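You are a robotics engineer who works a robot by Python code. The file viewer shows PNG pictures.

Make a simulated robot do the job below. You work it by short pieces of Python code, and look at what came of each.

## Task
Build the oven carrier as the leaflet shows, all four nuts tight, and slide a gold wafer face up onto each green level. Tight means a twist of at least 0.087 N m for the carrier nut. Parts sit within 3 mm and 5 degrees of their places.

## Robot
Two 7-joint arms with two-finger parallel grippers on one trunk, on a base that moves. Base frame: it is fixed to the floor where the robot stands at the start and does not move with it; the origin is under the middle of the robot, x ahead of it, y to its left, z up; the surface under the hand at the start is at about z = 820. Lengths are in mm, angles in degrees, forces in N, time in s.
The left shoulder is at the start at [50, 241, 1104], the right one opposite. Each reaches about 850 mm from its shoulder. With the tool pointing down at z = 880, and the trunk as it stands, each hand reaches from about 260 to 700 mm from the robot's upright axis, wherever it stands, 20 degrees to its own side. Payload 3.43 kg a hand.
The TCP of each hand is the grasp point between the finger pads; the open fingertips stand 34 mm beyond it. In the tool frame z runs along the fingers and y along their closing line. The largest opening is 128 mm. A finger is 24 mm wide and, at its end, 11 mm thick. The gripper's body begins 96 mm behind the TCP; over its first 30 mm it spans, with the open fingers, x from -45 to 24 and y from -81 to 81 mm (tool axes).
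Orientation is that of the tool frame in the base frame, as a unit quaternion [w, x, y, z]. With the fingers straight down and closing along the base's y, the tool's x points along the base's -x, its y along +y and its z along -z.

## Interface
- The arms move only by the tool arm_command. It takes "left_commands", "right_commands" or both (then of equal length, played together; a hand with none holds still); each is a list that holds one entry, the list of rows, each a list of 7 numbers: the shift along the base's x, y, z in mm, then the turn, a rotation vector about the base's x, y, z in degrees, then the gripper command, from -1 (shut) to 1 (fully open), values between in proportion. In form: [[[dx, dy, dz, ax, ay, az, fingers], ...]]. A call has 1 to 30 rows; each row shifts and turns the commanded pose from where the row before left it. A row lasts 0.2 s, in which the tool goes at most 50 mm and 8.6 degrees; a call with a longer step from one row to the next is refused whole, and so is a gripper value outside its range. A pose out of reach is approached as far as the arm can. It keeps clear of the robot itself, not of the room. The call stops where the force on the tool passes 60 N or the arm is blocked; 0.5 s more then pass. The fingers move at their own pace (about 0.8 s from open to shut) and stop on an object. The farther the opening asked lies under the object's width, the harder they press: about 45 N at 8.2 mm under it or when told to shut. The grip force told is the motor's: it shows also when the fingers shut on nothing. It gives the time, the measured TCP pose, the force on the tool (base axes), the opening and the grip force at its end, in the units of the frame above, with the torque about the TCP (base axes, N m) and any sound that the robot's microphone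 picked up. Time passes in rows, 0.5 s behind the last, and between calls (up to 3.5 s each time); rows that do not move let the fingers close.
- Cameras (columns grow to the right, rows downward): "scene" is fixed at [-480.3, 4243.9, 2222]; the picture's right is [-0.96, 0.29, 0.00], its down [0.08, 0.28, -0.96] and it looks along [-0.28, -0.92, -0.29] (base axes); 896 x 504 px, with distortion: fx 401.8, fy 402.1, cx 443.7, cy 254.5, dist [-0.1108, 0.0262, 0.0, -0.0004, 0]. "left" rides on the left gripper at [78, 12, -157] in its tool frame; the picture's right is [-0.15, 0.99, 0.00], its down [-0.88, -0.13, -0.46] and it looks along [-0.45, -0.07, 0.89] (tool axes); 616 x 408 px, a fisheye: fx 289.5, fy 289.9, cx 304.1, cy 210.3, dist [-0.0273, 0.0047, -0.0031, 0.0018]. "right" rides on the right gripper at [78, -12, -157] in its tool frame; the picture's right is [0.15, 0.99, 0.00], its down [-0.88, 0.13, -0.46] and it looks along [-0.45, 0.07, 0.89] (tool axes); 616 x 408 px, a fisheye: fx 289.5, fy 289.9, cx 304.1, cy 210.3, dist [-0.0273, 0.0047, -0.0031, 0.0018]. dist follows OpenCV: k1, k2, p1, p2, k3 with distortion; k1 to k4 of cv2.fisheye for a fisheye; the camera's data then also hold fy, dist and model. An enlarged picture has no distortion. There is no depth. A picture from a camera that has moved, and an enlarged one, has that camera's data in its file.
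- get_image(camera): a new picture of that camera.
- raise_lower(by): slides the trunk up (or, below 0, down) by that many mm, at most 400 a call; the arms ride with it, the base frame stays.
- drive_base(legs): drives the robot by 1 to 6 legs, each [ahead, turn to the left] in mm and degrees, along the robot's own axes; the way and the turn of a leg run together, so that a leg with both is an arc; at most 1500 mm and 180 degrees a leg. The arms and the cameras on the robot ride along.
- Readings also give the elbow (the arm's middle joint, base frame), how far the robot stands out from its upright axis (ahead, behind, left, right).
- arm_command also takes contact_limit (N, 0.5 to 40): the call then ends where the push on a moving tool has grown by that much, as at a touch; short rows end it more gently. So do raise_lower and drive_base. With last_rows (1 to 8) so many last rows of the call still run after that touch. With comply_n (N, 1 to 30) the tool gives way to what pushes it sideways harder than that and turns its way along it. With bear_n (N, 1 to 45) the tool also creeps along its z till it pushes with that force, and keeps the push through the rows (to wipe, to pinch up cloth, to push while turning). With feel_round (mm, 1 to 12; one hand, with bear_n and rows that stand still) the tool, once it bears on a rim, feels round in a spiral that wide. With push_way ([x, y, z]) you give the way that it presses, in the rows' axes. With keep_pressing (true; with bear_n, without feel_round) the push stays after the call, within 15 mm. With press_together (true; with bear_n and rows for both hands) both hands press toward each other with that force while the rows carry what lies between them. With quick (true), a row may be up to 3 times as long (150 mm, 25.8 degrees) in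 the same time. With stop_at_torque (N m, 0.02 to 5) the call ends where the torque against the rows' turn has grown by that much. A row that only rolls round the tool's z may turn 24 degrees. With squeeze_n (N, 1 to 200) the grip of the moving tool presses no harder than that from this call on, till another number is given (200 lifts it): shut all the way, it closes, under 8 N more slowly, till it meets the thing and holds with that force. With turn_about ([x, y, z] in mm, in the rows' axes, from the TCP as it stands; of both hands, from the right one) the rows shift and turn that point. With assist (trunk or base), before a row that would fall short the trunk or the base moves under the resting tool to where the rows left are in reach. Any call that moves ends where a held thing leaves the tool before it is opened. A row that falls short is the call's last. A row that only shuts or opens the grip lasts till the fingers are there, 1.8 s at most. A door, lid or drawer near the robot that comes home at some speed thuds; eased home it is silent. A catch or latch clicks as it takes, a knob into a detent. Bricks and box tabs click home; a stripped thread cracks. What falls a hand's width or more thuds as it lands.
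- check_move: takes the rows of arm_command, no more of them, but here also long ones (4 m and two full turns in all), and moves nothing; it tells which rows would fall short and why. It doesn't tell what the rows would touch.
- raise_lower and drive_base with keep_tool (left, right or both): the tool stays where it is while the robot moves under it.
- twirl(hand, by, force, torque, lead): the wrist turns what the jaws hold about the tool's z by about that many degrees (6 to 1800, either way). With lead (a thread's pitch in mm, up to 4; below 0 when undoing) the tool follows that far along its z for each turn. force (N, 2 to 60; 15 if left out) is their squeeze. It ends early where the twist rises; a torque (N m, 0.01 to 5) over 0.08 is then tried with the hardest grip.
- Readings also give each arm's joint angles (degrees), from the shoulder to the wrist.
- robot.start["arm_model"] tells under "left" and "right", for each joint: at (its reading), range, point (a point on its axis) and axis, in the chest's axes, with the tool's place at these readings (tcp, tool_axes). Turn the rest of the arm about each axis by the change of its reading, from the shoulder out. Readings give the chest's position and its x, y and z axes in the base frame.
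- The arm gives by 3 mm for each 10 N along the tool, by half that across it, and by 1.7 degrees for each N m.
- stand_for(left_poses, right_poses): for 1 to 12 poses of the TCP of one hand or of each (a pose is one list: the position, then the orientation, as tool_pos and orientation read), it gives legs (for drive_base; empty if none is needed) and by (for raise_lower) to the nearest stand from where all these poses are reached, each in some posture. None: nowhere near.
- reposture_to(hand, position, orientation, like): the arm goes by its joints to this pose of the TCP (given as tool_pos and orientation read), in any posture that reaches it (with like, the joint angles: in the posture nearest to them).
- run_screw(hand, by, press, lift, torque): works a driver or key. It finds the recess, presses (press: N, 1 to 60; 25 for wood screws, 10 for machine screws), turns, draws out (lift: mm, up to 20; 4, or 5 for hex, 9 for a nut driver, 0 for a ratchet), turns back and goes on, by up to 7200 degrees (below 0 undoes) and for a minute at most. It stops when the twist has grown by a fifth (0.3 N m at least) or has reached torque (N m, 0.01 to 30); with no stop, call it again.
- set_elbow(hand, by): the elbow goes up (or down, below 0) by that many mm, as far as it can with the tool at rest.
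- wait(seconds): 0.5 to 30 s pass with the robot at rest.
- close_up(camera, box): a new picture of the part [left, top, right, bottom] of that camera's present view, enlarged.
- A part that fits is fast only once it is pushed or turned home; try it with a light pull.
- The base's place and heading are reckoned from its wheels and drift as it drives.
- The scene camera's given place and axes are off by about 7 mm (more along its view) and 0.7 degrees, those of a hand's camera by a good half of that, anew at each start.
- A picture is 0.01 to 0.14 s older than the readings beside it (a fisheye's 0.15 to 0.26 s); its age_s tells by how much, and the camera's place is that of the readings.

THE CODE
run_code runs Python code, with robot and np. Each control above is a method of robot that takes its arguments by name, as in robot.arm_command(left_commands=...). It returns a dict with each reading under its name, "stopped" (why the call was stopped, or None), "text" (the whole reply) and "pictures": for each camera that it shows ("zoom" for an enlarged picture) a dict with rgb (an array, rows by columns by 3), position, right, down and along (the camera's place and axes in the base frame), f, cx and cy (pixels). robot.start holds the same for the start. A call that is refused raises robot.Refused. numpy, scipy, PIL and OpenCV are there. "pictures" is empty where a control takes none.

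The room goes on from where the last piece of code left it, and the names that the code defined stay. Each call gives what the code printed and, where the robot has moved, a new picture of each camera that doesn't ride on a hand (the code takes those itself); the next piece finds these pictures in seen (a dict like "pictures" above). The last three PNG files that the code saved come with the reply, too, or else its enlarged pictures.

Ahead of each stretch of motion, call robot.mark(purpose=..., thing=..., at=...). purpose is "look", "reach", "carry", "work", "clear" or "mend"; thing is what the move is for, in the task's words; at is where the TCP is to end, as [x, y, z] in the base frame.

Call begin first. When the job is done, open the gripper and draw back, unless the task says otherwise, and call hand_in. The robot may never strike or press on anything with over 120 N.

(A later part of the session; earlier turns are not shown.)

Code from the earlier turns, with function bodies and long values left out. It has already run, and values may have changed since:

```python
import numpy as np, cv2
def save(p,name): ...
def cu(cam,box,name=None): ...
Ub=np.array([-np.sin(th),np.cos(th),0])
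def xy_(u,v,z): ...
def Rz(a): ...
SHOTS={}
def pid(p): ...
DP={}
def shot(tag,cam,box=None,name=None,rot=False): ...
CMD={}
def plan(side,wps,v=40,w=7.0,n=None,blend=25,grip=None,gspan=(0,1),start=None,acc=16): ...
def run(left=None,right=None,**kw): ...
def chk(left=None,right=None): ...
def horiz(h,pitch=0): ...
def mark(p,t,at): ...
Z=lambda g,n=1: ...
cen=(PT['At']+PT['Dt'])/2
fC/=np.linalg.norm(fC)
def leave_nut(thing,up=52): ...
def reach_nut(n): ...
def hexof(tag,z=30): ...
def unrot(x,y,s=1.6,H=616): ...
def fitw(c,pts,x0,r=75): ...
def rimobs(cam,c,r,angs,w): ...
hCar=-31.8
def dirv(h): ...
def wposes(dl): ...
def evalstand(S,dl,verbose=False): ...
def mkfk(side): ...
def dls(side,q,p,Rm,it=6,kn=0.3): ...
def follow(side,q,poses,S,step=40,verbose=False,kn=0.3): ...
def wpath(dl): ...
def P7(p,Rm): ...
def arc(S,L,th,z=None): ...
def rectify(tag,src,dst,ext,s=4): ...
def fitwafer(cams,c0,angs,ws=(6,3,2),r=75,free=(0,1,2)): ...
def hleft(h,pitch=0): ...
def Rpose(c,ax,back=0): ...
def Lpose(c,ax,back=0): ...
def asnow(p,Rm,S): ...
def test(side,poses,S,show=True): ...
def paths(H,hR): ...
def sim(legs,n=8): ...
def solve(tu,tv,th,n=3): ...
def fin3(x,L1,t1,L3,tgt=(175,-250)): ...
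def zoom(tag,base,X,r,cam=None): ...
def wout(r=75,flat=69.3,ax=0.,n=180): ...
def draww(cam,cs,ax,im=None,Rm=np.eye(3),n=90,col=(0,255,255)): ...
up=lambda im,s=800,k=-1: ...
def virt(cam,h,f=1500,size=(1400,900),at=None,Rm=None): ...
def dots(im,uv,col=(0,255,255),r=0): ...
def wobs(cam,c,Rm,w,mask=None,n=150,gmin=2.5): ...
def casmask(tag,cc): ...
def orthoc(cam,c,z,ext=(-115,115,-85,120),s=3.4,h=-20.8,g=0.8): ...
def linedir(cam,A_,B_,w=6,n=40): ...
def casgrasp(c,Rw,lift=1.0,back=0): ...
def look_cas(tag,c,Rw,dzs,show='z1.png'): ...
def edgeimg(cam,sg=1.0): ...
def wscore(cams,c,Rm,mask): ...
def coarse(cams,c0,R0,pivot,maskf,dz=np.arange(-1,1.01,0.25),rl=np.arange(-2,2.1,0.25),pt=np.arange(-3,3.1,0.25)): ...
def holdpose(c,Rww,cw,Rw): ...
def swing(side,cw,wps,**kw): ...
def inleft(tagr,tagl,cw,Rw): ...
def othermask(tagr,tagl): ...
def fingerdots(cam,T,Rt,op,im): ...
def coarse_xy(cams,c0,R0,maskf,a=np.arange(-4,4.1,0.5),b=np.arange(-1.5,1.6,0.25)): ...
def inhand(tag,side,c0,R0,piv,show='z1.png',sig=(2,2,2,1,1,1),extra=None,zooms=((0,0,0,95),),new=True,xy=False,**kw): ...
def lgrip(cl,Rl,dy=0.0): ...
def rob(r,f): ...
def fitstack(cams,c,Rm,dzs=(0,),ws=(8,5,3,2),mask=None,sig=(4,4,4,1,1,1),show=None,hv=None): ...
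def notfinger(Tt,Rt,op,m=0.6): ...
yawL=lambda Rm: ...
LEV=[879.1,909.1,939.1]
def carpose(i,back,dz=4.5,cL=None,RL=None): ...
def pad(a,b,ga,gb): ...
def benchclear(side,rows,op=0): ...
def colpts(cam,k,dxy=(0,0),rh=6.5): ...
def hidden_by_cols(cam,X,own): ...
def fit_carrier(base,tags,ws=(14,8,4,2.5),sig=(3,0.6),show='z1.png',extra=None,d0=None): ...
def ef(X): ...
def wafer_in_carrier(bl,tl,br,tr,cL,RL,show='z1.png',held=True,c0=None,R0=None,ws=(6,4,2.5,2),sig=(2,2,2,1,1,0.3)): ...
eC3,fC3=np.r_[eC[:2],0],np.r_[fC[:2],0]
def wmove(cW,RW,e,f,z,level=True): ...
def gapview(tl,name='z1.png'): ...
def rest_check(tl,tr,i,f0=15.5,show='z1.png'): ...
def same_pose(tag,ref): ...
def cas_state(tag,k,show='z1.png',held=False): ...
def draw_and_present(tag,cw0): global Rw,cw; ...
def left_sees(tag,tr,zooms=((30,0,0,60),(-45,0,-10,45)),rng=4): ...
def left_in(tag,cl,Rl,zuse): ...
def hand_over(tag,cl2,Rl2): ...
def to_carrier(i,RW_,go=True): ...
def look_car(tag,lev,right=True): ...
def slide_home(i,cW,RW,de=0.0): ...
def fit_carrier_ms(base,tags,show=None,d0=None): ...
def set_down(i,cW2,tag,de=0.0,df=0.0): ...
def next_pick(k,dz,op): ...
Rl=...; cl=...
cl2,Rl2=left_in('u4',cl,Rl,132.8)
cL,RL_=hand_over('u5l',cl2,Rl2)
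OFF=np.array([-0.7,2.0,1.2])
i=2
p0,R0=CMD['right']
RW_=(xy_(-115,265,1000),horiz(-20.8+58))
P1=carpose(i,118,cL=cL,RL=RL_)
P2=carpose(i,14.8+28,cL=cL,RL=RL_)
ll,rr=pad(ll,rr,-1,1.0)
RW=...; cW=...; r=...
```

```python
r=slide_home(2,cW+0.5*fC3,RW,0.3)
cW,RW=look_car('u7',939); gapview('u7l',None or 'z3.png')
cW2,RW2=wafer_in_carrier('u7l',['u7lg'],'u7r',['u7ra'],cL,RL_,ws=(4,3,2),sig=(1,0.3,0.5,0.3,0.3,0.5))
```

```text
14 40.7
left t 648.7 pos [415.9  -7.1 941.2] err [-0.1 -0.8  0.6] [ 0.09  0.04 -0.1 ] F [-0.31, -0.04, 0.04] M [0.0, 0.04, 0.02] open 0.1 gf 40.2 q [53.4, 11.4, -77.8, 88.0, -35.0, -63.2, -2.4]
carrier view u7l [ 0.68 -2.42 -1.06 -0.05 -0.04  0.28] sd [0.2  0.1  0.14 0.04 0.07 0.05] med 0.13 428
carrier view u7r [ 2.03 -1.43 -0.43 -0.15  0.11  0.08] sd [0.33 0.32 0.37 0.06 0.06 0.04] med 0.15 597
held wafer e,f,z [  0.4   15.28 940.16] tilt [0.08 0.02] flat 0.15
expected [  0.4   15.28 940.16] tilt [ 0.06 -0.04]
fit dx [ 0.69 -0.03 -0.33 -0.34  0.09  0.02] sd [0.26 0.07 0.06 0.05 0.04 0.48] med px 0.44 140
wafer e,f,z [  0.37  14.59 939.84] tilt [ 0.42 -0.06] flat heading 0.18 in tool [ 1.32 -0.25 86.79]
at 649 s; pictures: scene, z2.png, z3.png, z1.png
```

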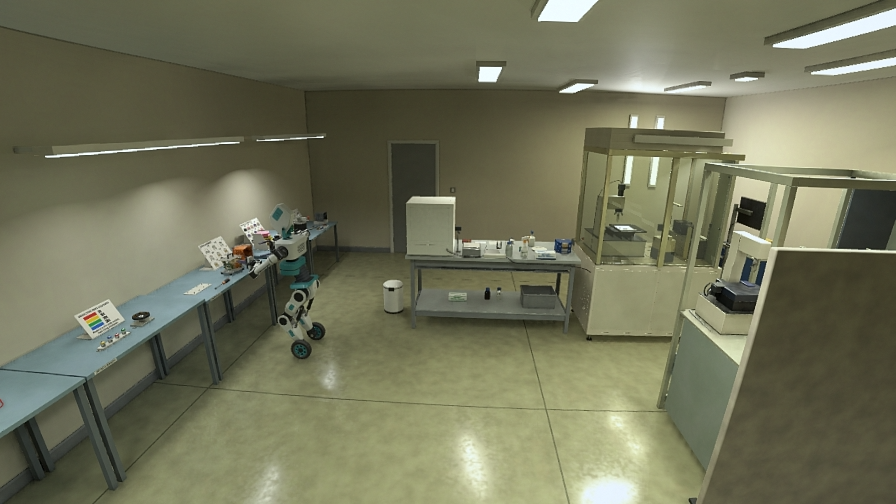

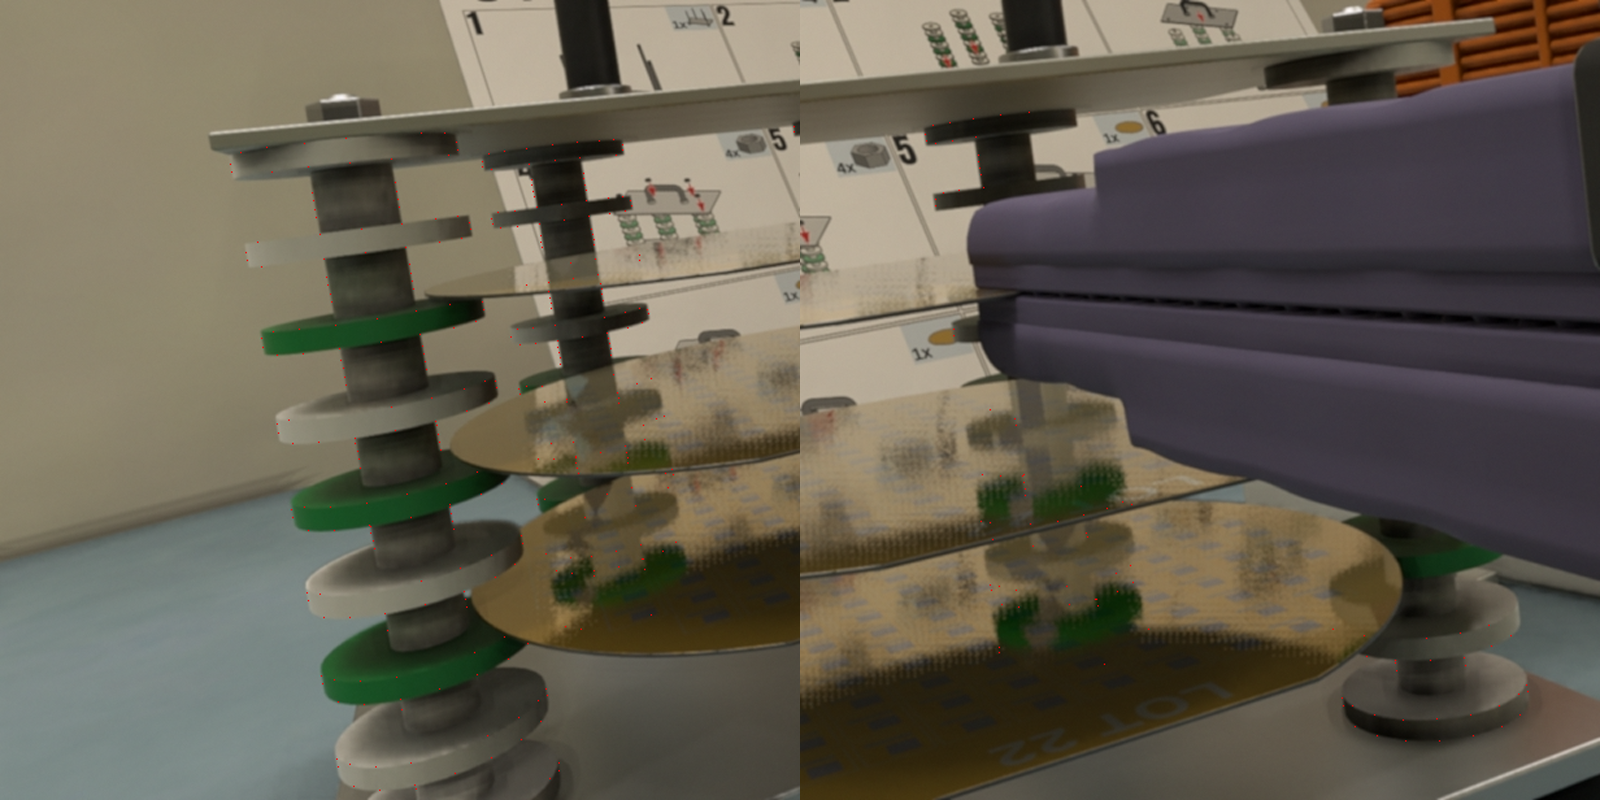

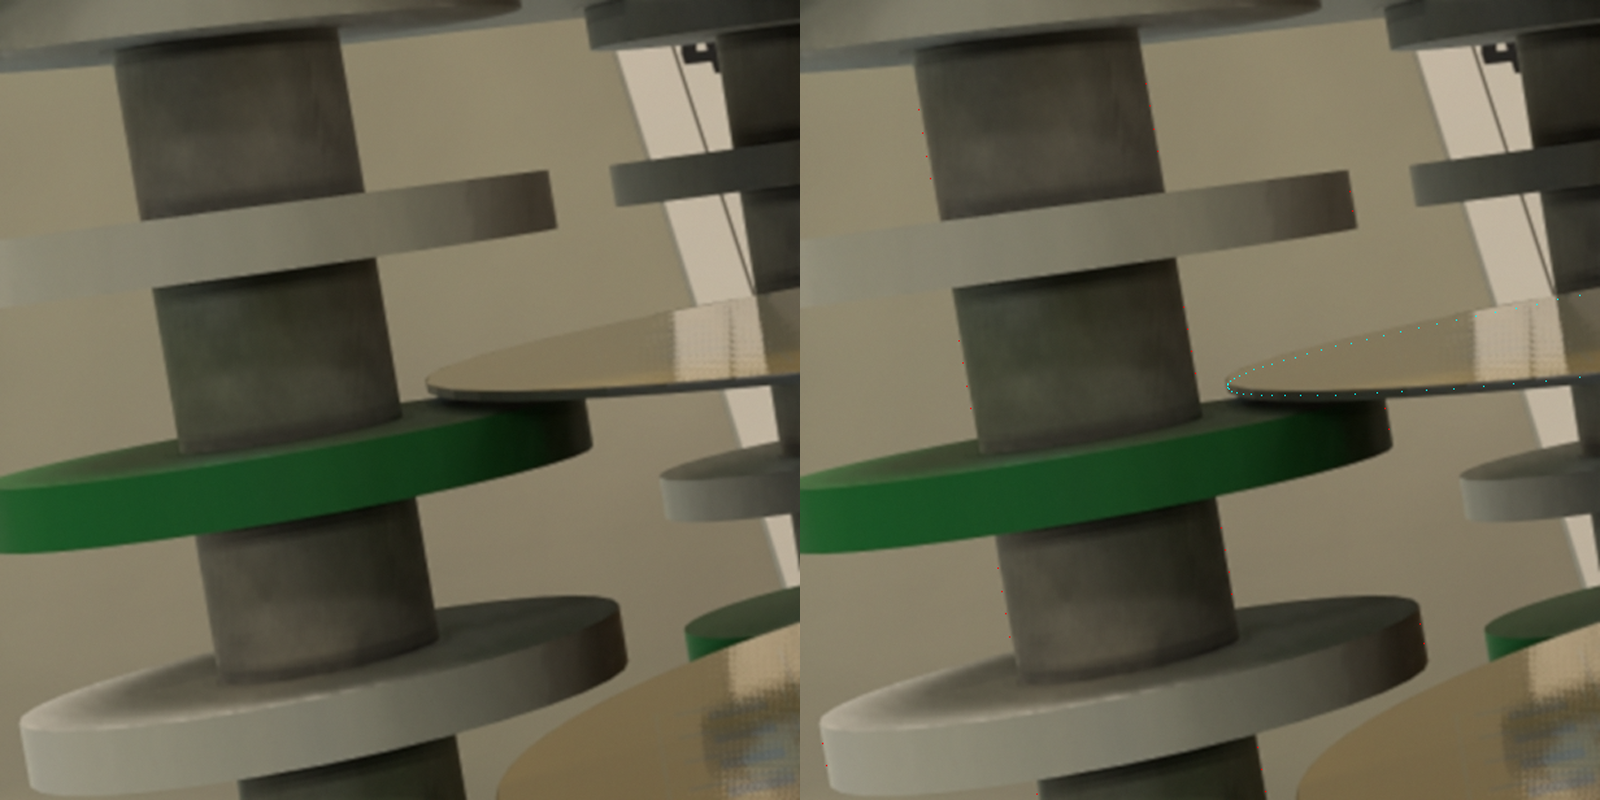

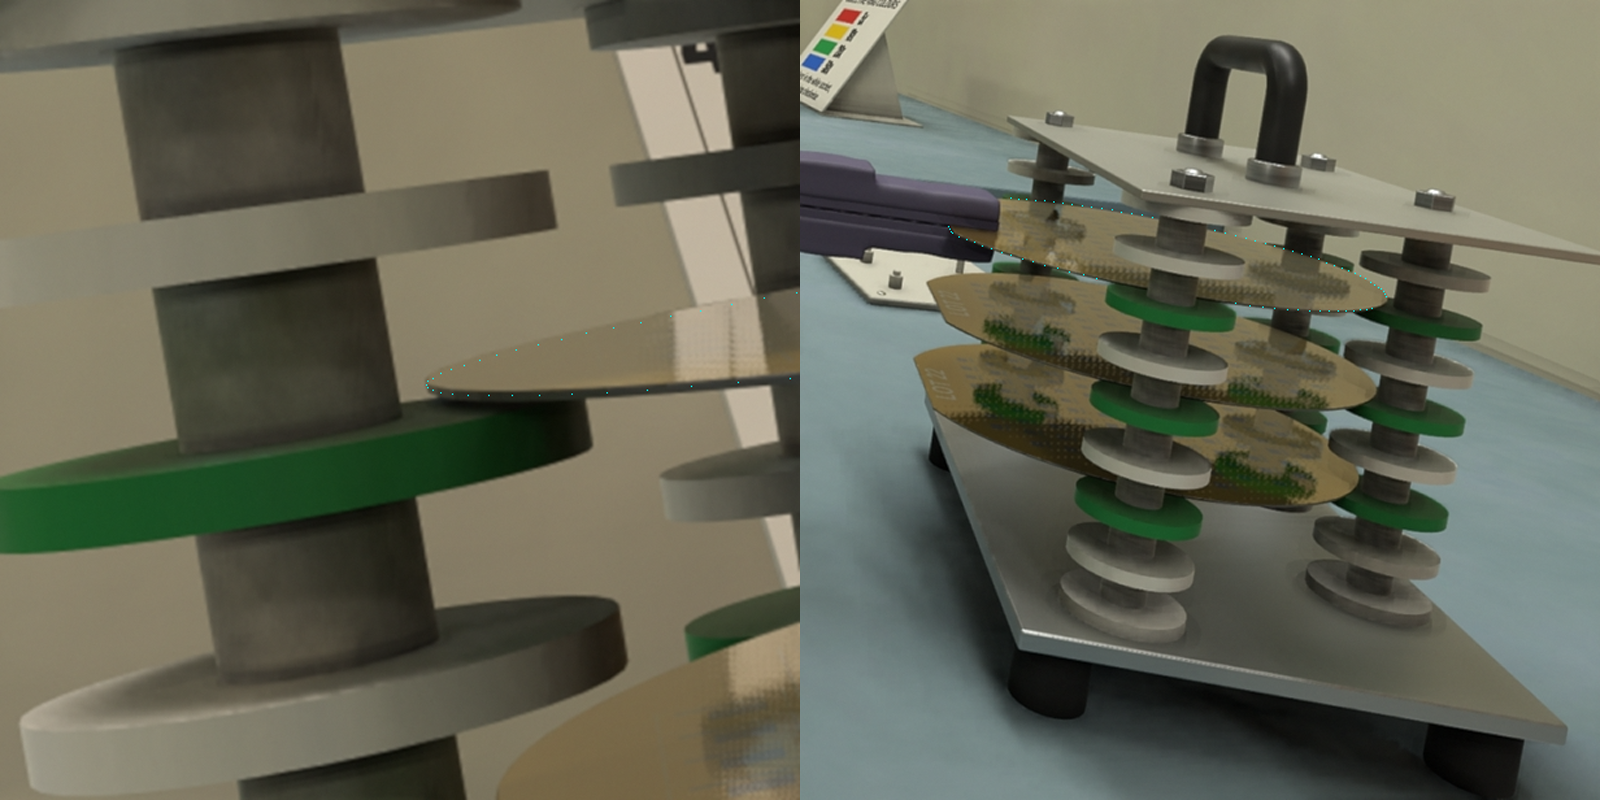

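```python
cW2[2]=940.0
cW,RW=set_down(2,cW2,'u8',de=-0.2,df=0.8)
_=rest_check('u8l','u8r',1,f0=16.2,show='z2.png'); _=rest_check('u8l','u8r',0,f0=15.8,show='z3.png')
```

```text
left t 650.4 pos [416.9  -7.  938.4] err [ 0.1 -0.5 -1.7] [-0.05 -0.04 -0.1 ] F [0.06, -0.06, 0.24] M [0.0, -0.02, 0.03] open 14.1 gf 0.1 q [53.3, 11.3, -77.9, 87.6, -35.3, -62.9, -2.0]
carrier view u8l [ 1.39 -1.55  0.39  0.01  0.08  0.24] sd [0.17 0.09 0.15 0.05 0.07 0.05] med 0.13 435
carrier view u8r [ 2.04 -1.52 -0.44 -0.15  0.12  0.11] sd [0.33 0.34 0.38 0.06 0.07 0.04] med 0.15 576
expected [ -0.    15.8  939.45] tilt [-0.01 -0.07]
fit dx [ 0.41  0.11 -0.13 -0.2  -0.04  0.88] sd [0.18 0.11 0.04 0.03 0.04 0.82] med px 0.35 127
wafer e,f,z [  0.11  15.39 939.32] tilt [0.19 0.04] flat heading 0.88 in tool [ 1.36  0.63 86.6 ]
expected [ -0.    16.2  909.45] tilt [-0.01 -0.07]
fit dx [-0.13  0.28 -0.02 -0.11 -0.03 -0.14] sd [0.16 0.07 0.05 0.04 0.04 0.62] med px 0.31 124
wafer e,f,z [  0.28  16.33 909.43] tilt [0.11 0.03] flat heading -0.14 in tool [  1.03 -29.26  87.46]
expected [ -0.    15.8  879.45] tilt [-0.01 -0.07]
fit dx [-0.41  0.07  0.01  0.04  0.15  0.36] sd [0.13 0.14 0.05 0.06 0.06 0.49] med px 0.51 128
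wafer e,f,z [  0.07  16.21 879.46] tilt [-0.04 -0.15] flat heading 0.36 in tool [  1.11 -59.23  87.27]
at 650 s; pictures: scene, z1.png, z2.png, z3.png
```

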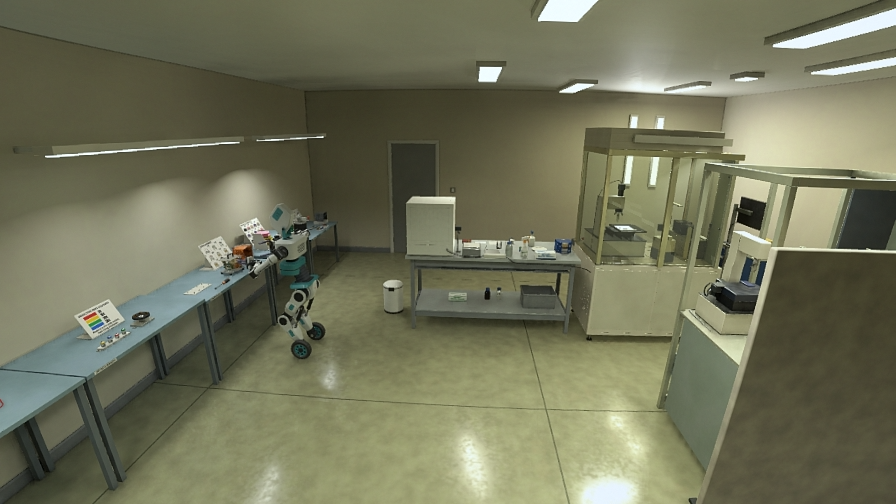

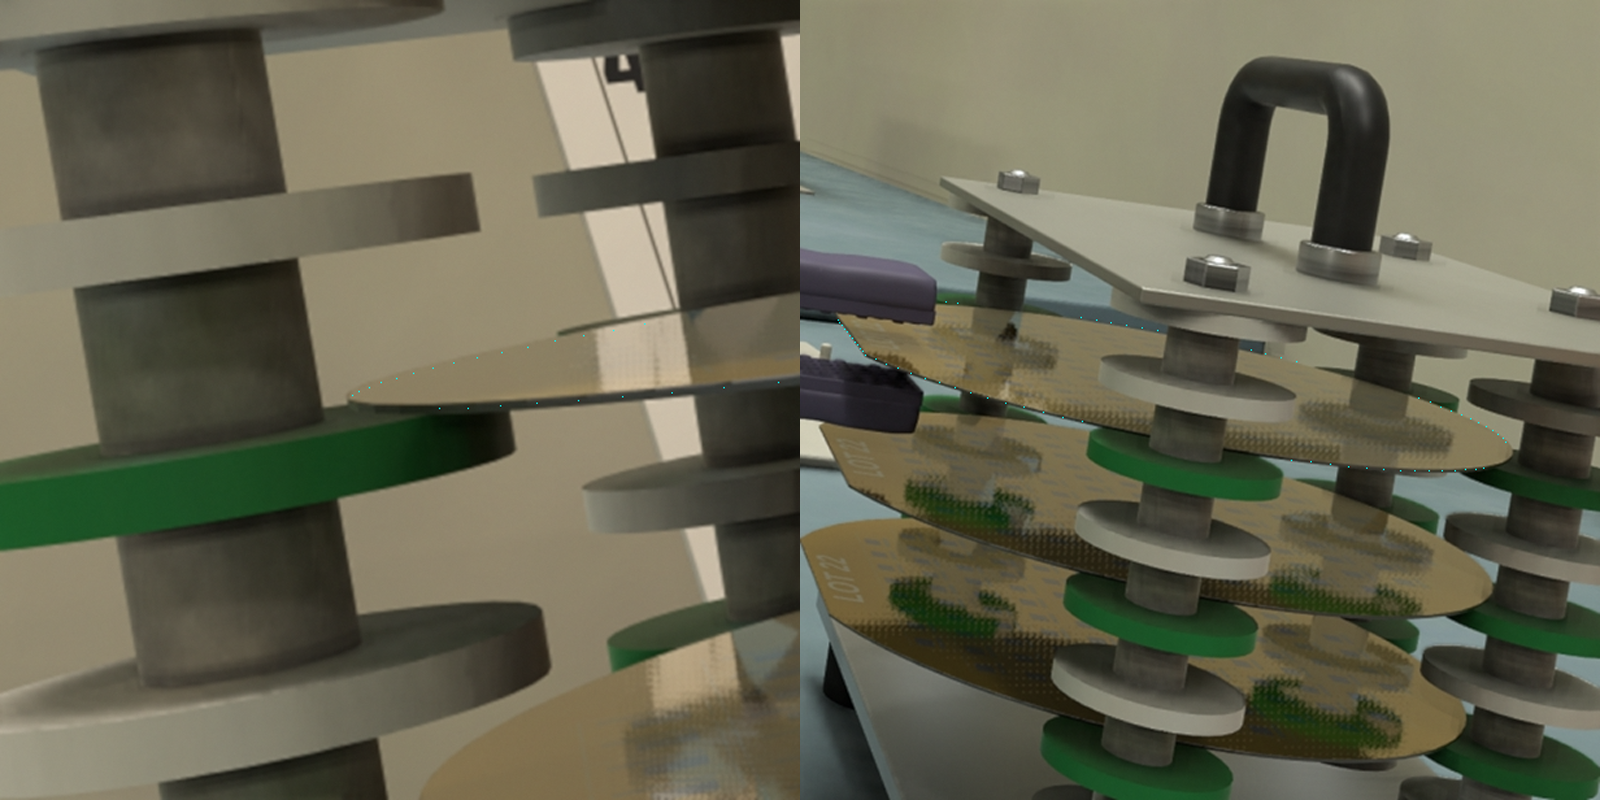

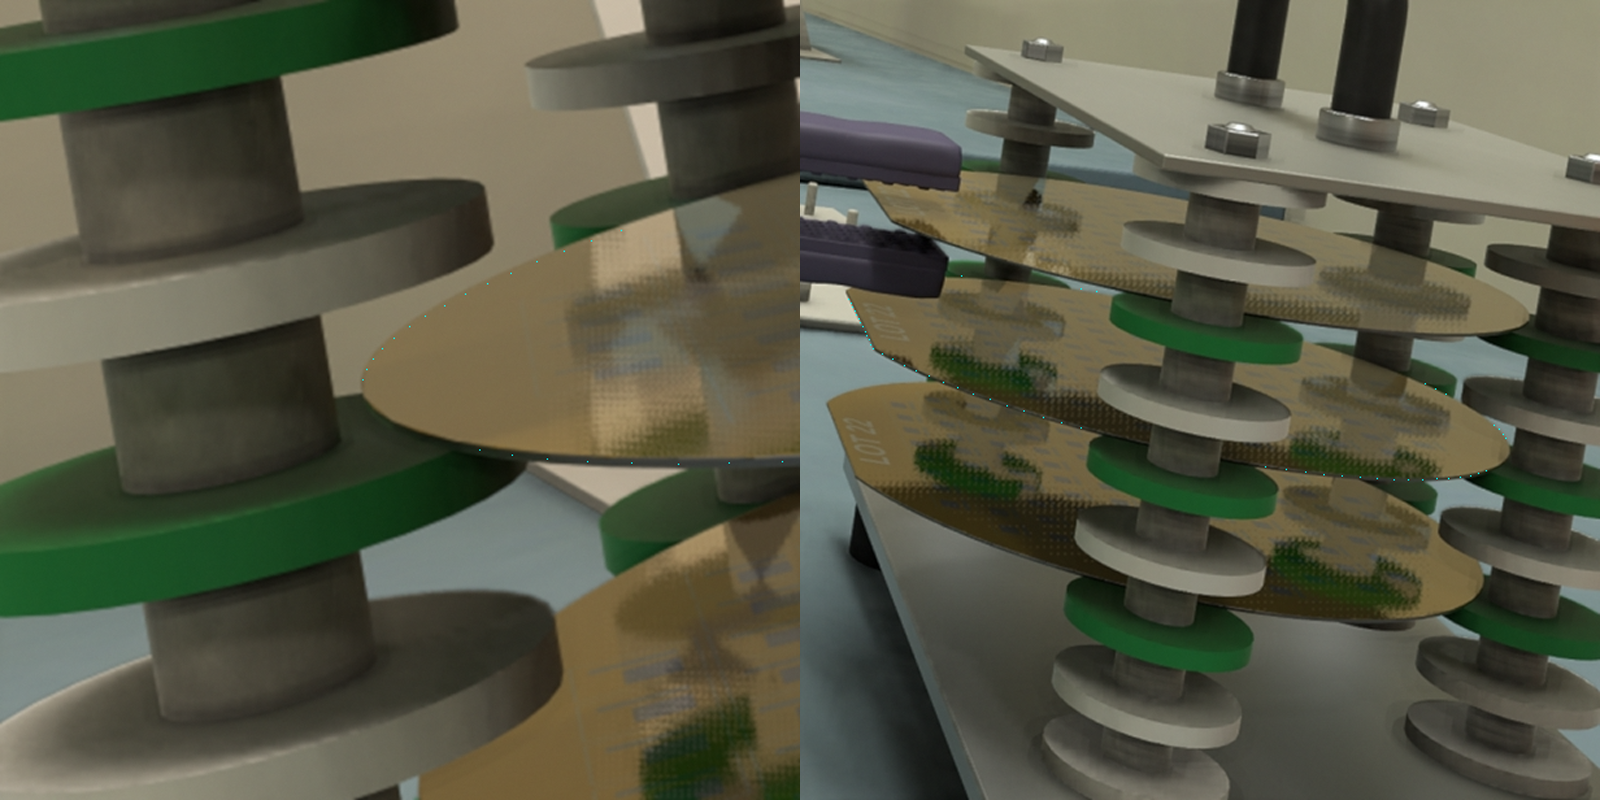

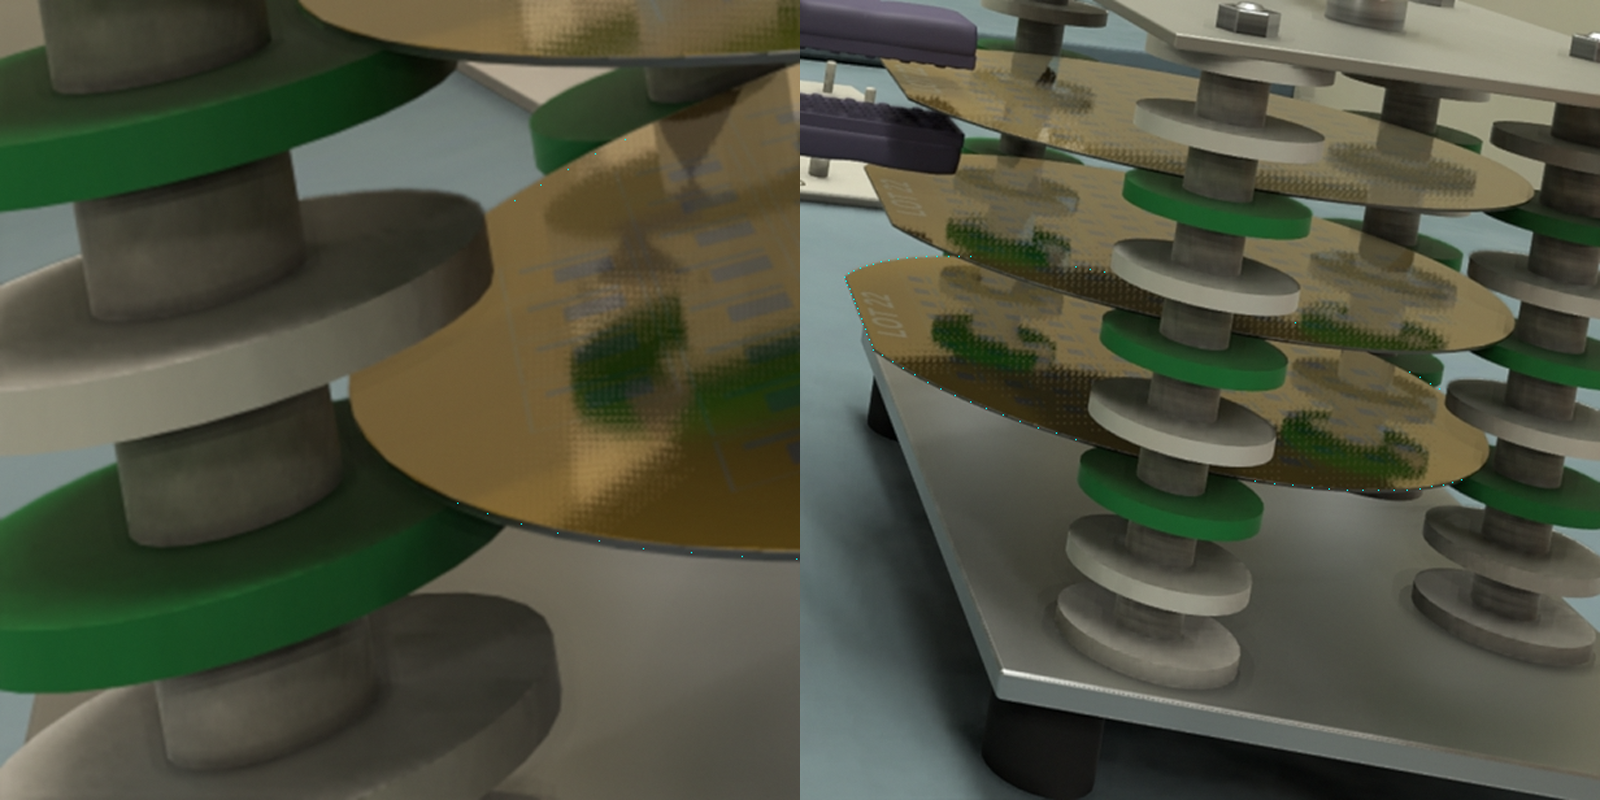

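```python
p0,R0=CMD['left']; pE=p0-135*fC3+45*Ub+[0,0,70]
rows=plan('left',[(p0-62*fC3,None),(pE,None)],v=22,acc=8,blend=20,grip=1.0,gspan=(0.5,1.0))+Z(1.0,4)
c=np.cumsum(np.array(rows)[:,:3],0); print(np.round(np.c_[c@fC3,c[:,2],np.array(rows)[:,6]],2).tolist()[:8])
r=chk(left=rows)
if 'every row is in reach' in r['text']:
    mark('clear','gold wafer',pE); r=run(left=rows)
    shot('f1l','left'); shot('f1r','right')
    for t in ('f1l','f1r'): DP.setdefault(pid(SHOTS[t]),np.array([1.5,-1.5,0,0,0,0.1]))
    zoom('f1la','f1l',np.r_[cen[:2]+15*fC[:2],920],100); zoom('f1ra','f1r',np.r_[cen[:2]+15*fC[:2],915],70)
    fit_carrier_ms('f1l',['f1la']); fit_carrier_ms('f1r',['f1ra'])
    for i in range(3): wafer_in_carrier('f1l',['f1la'],'f1r',['f1ra'],cL,RL_,show=None,c0=np.r_[cen[:2]+16*fC[:2],LEV[i]+0.35],R0=Rz(hCar+180),ws=(3,2,2),sig=(1.5,1,0.5,0.3,0.3,2.0))
    save(np.hstack([up(SHOTS['f1la']['rgb'],800,1),up(SHOTS['f1ra']['rgb'],800,-1)]),'z1.png')
    save(np.hstack([np.rot90(SHOTS['f1l']['rgb'],1),np.rot90(SHOTS['f1r']['rgb'],-1)]),'z2.png')
    cu('scene',[170,215,290,315],'z3.png')
```

```text
[[-4.58, 0.0, -0.78], [-16.79, 0.0, -0.78], [-36.63, 0.01, -0.78], [-56.98, 1.3, -0.78], [-73.61, 10.12, -0.78], [-88.39, 22.65, -0.62], [-103.13, 35.29, -0.3], [-117.86, 47.93, 0.03]]
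every row is in reach
left t 653.5 pos [ 316.6  105.3 1010.2] err [-1.4 -1.3  0.1] [ 0.45  0.07 -0.1 ] F [-0.04, 0.37, -0.01] M [0.01, 0.03, 0.03] open 128.0 gf 0.0 q [49.4, 27.0, -76.8, 127.9, -31.3, -83.4, -15.9]
carrier view f1l [ 2.42 -2.13 -0.16  0.12  0.4  -0.06] sd [0.46 0.34 0.53 0.09 0.11 0.09] med 0.14 555
carrier view f1r [ 2.38 -1.19 -1.05 -0.01  0.04  0.05] sd [0.34 0.33 0.39 0.06 0.07 0.04] med 0.16 585
expected [ -0.    16.   879.45] tilt [-0.01 -0.07]
fit dx [-0.33 -0.37 -0.21  0.03 -0.12 -0.27] sd [0.16 0.21 0.09 0.09 0.09 0.68] med px 0.25 166
wafer e,f,z [ -0.37  16.33 879.24] tilt [-0.03  0.12] flat heading -0.27 in tool [ -47.35 -128.45  229.88]
expected [ -0.    16.   909.45] tilt [-0.01 -0.07]
fit dx [-0.79  0.24 -0.13 -0.01 -0.03 -0.43] sd [0.18 0.24 0.09 0.08 0.08 0.65] med px 0.25 184
wafer e,f,z [  0.25  16.79 909.32] tilt [0.01 0.03] flat heading -0.43 in tool [-47.78 -98.37 230.06]
expected [ -0.    16.   939.45] tilt [-0.01 -0.07]
fit dx [-0.16 -0.22 -0.31  0.01 -0.12 -0.98] sd [0.2  0.27 0.07 0.07 0.07 0.73] med px 0.22 199
wafer e,f,z [ -0.22  16.16 939.14] tilt [-0.01  0.12] flat heading -0.98 in tool [-47.09 -68.56 229.17]
at 654 s; pictures: scene, z1.png, z2.png, z3.png
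```

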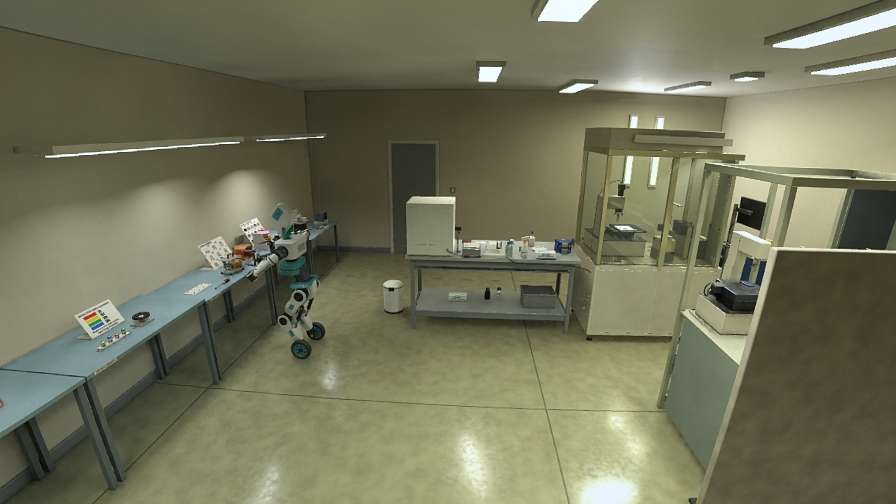

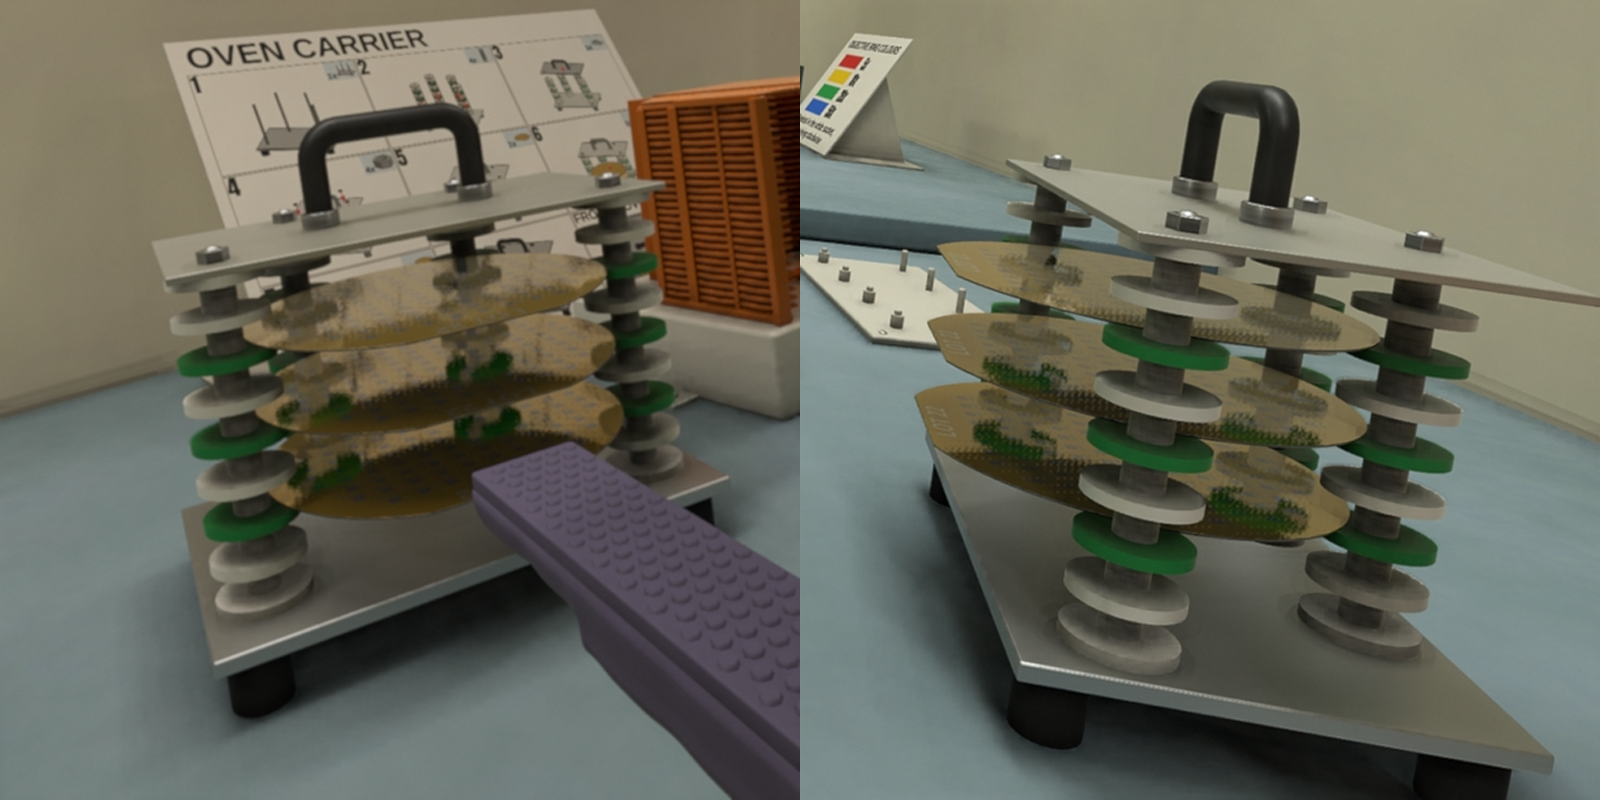

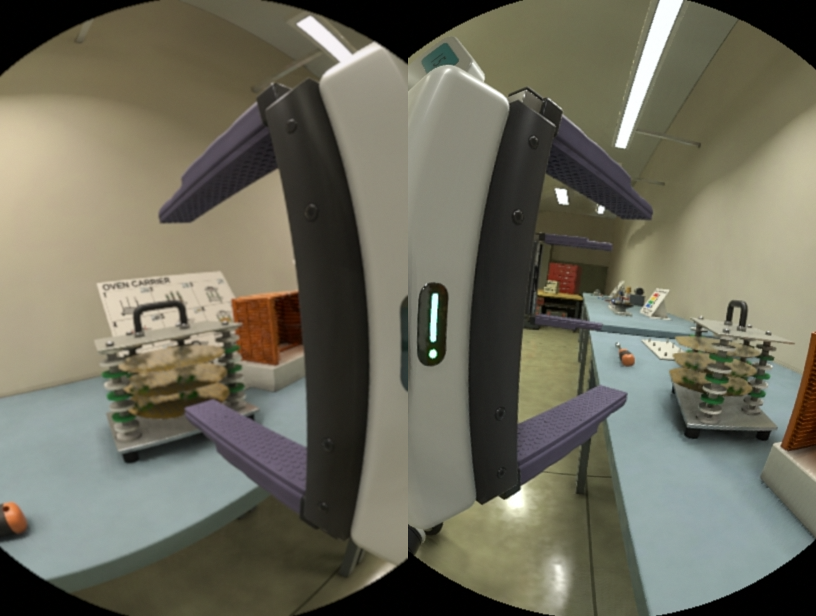

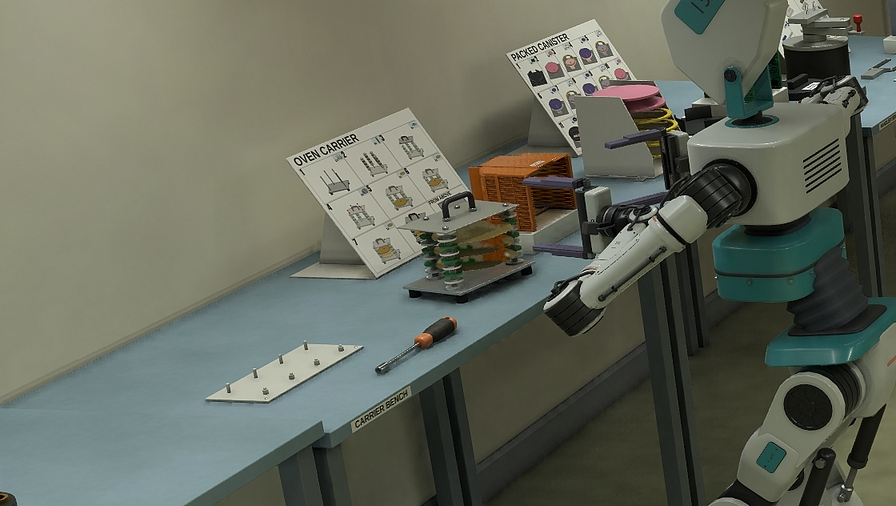

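Request:
hand_in()

```text
Handed in.
```

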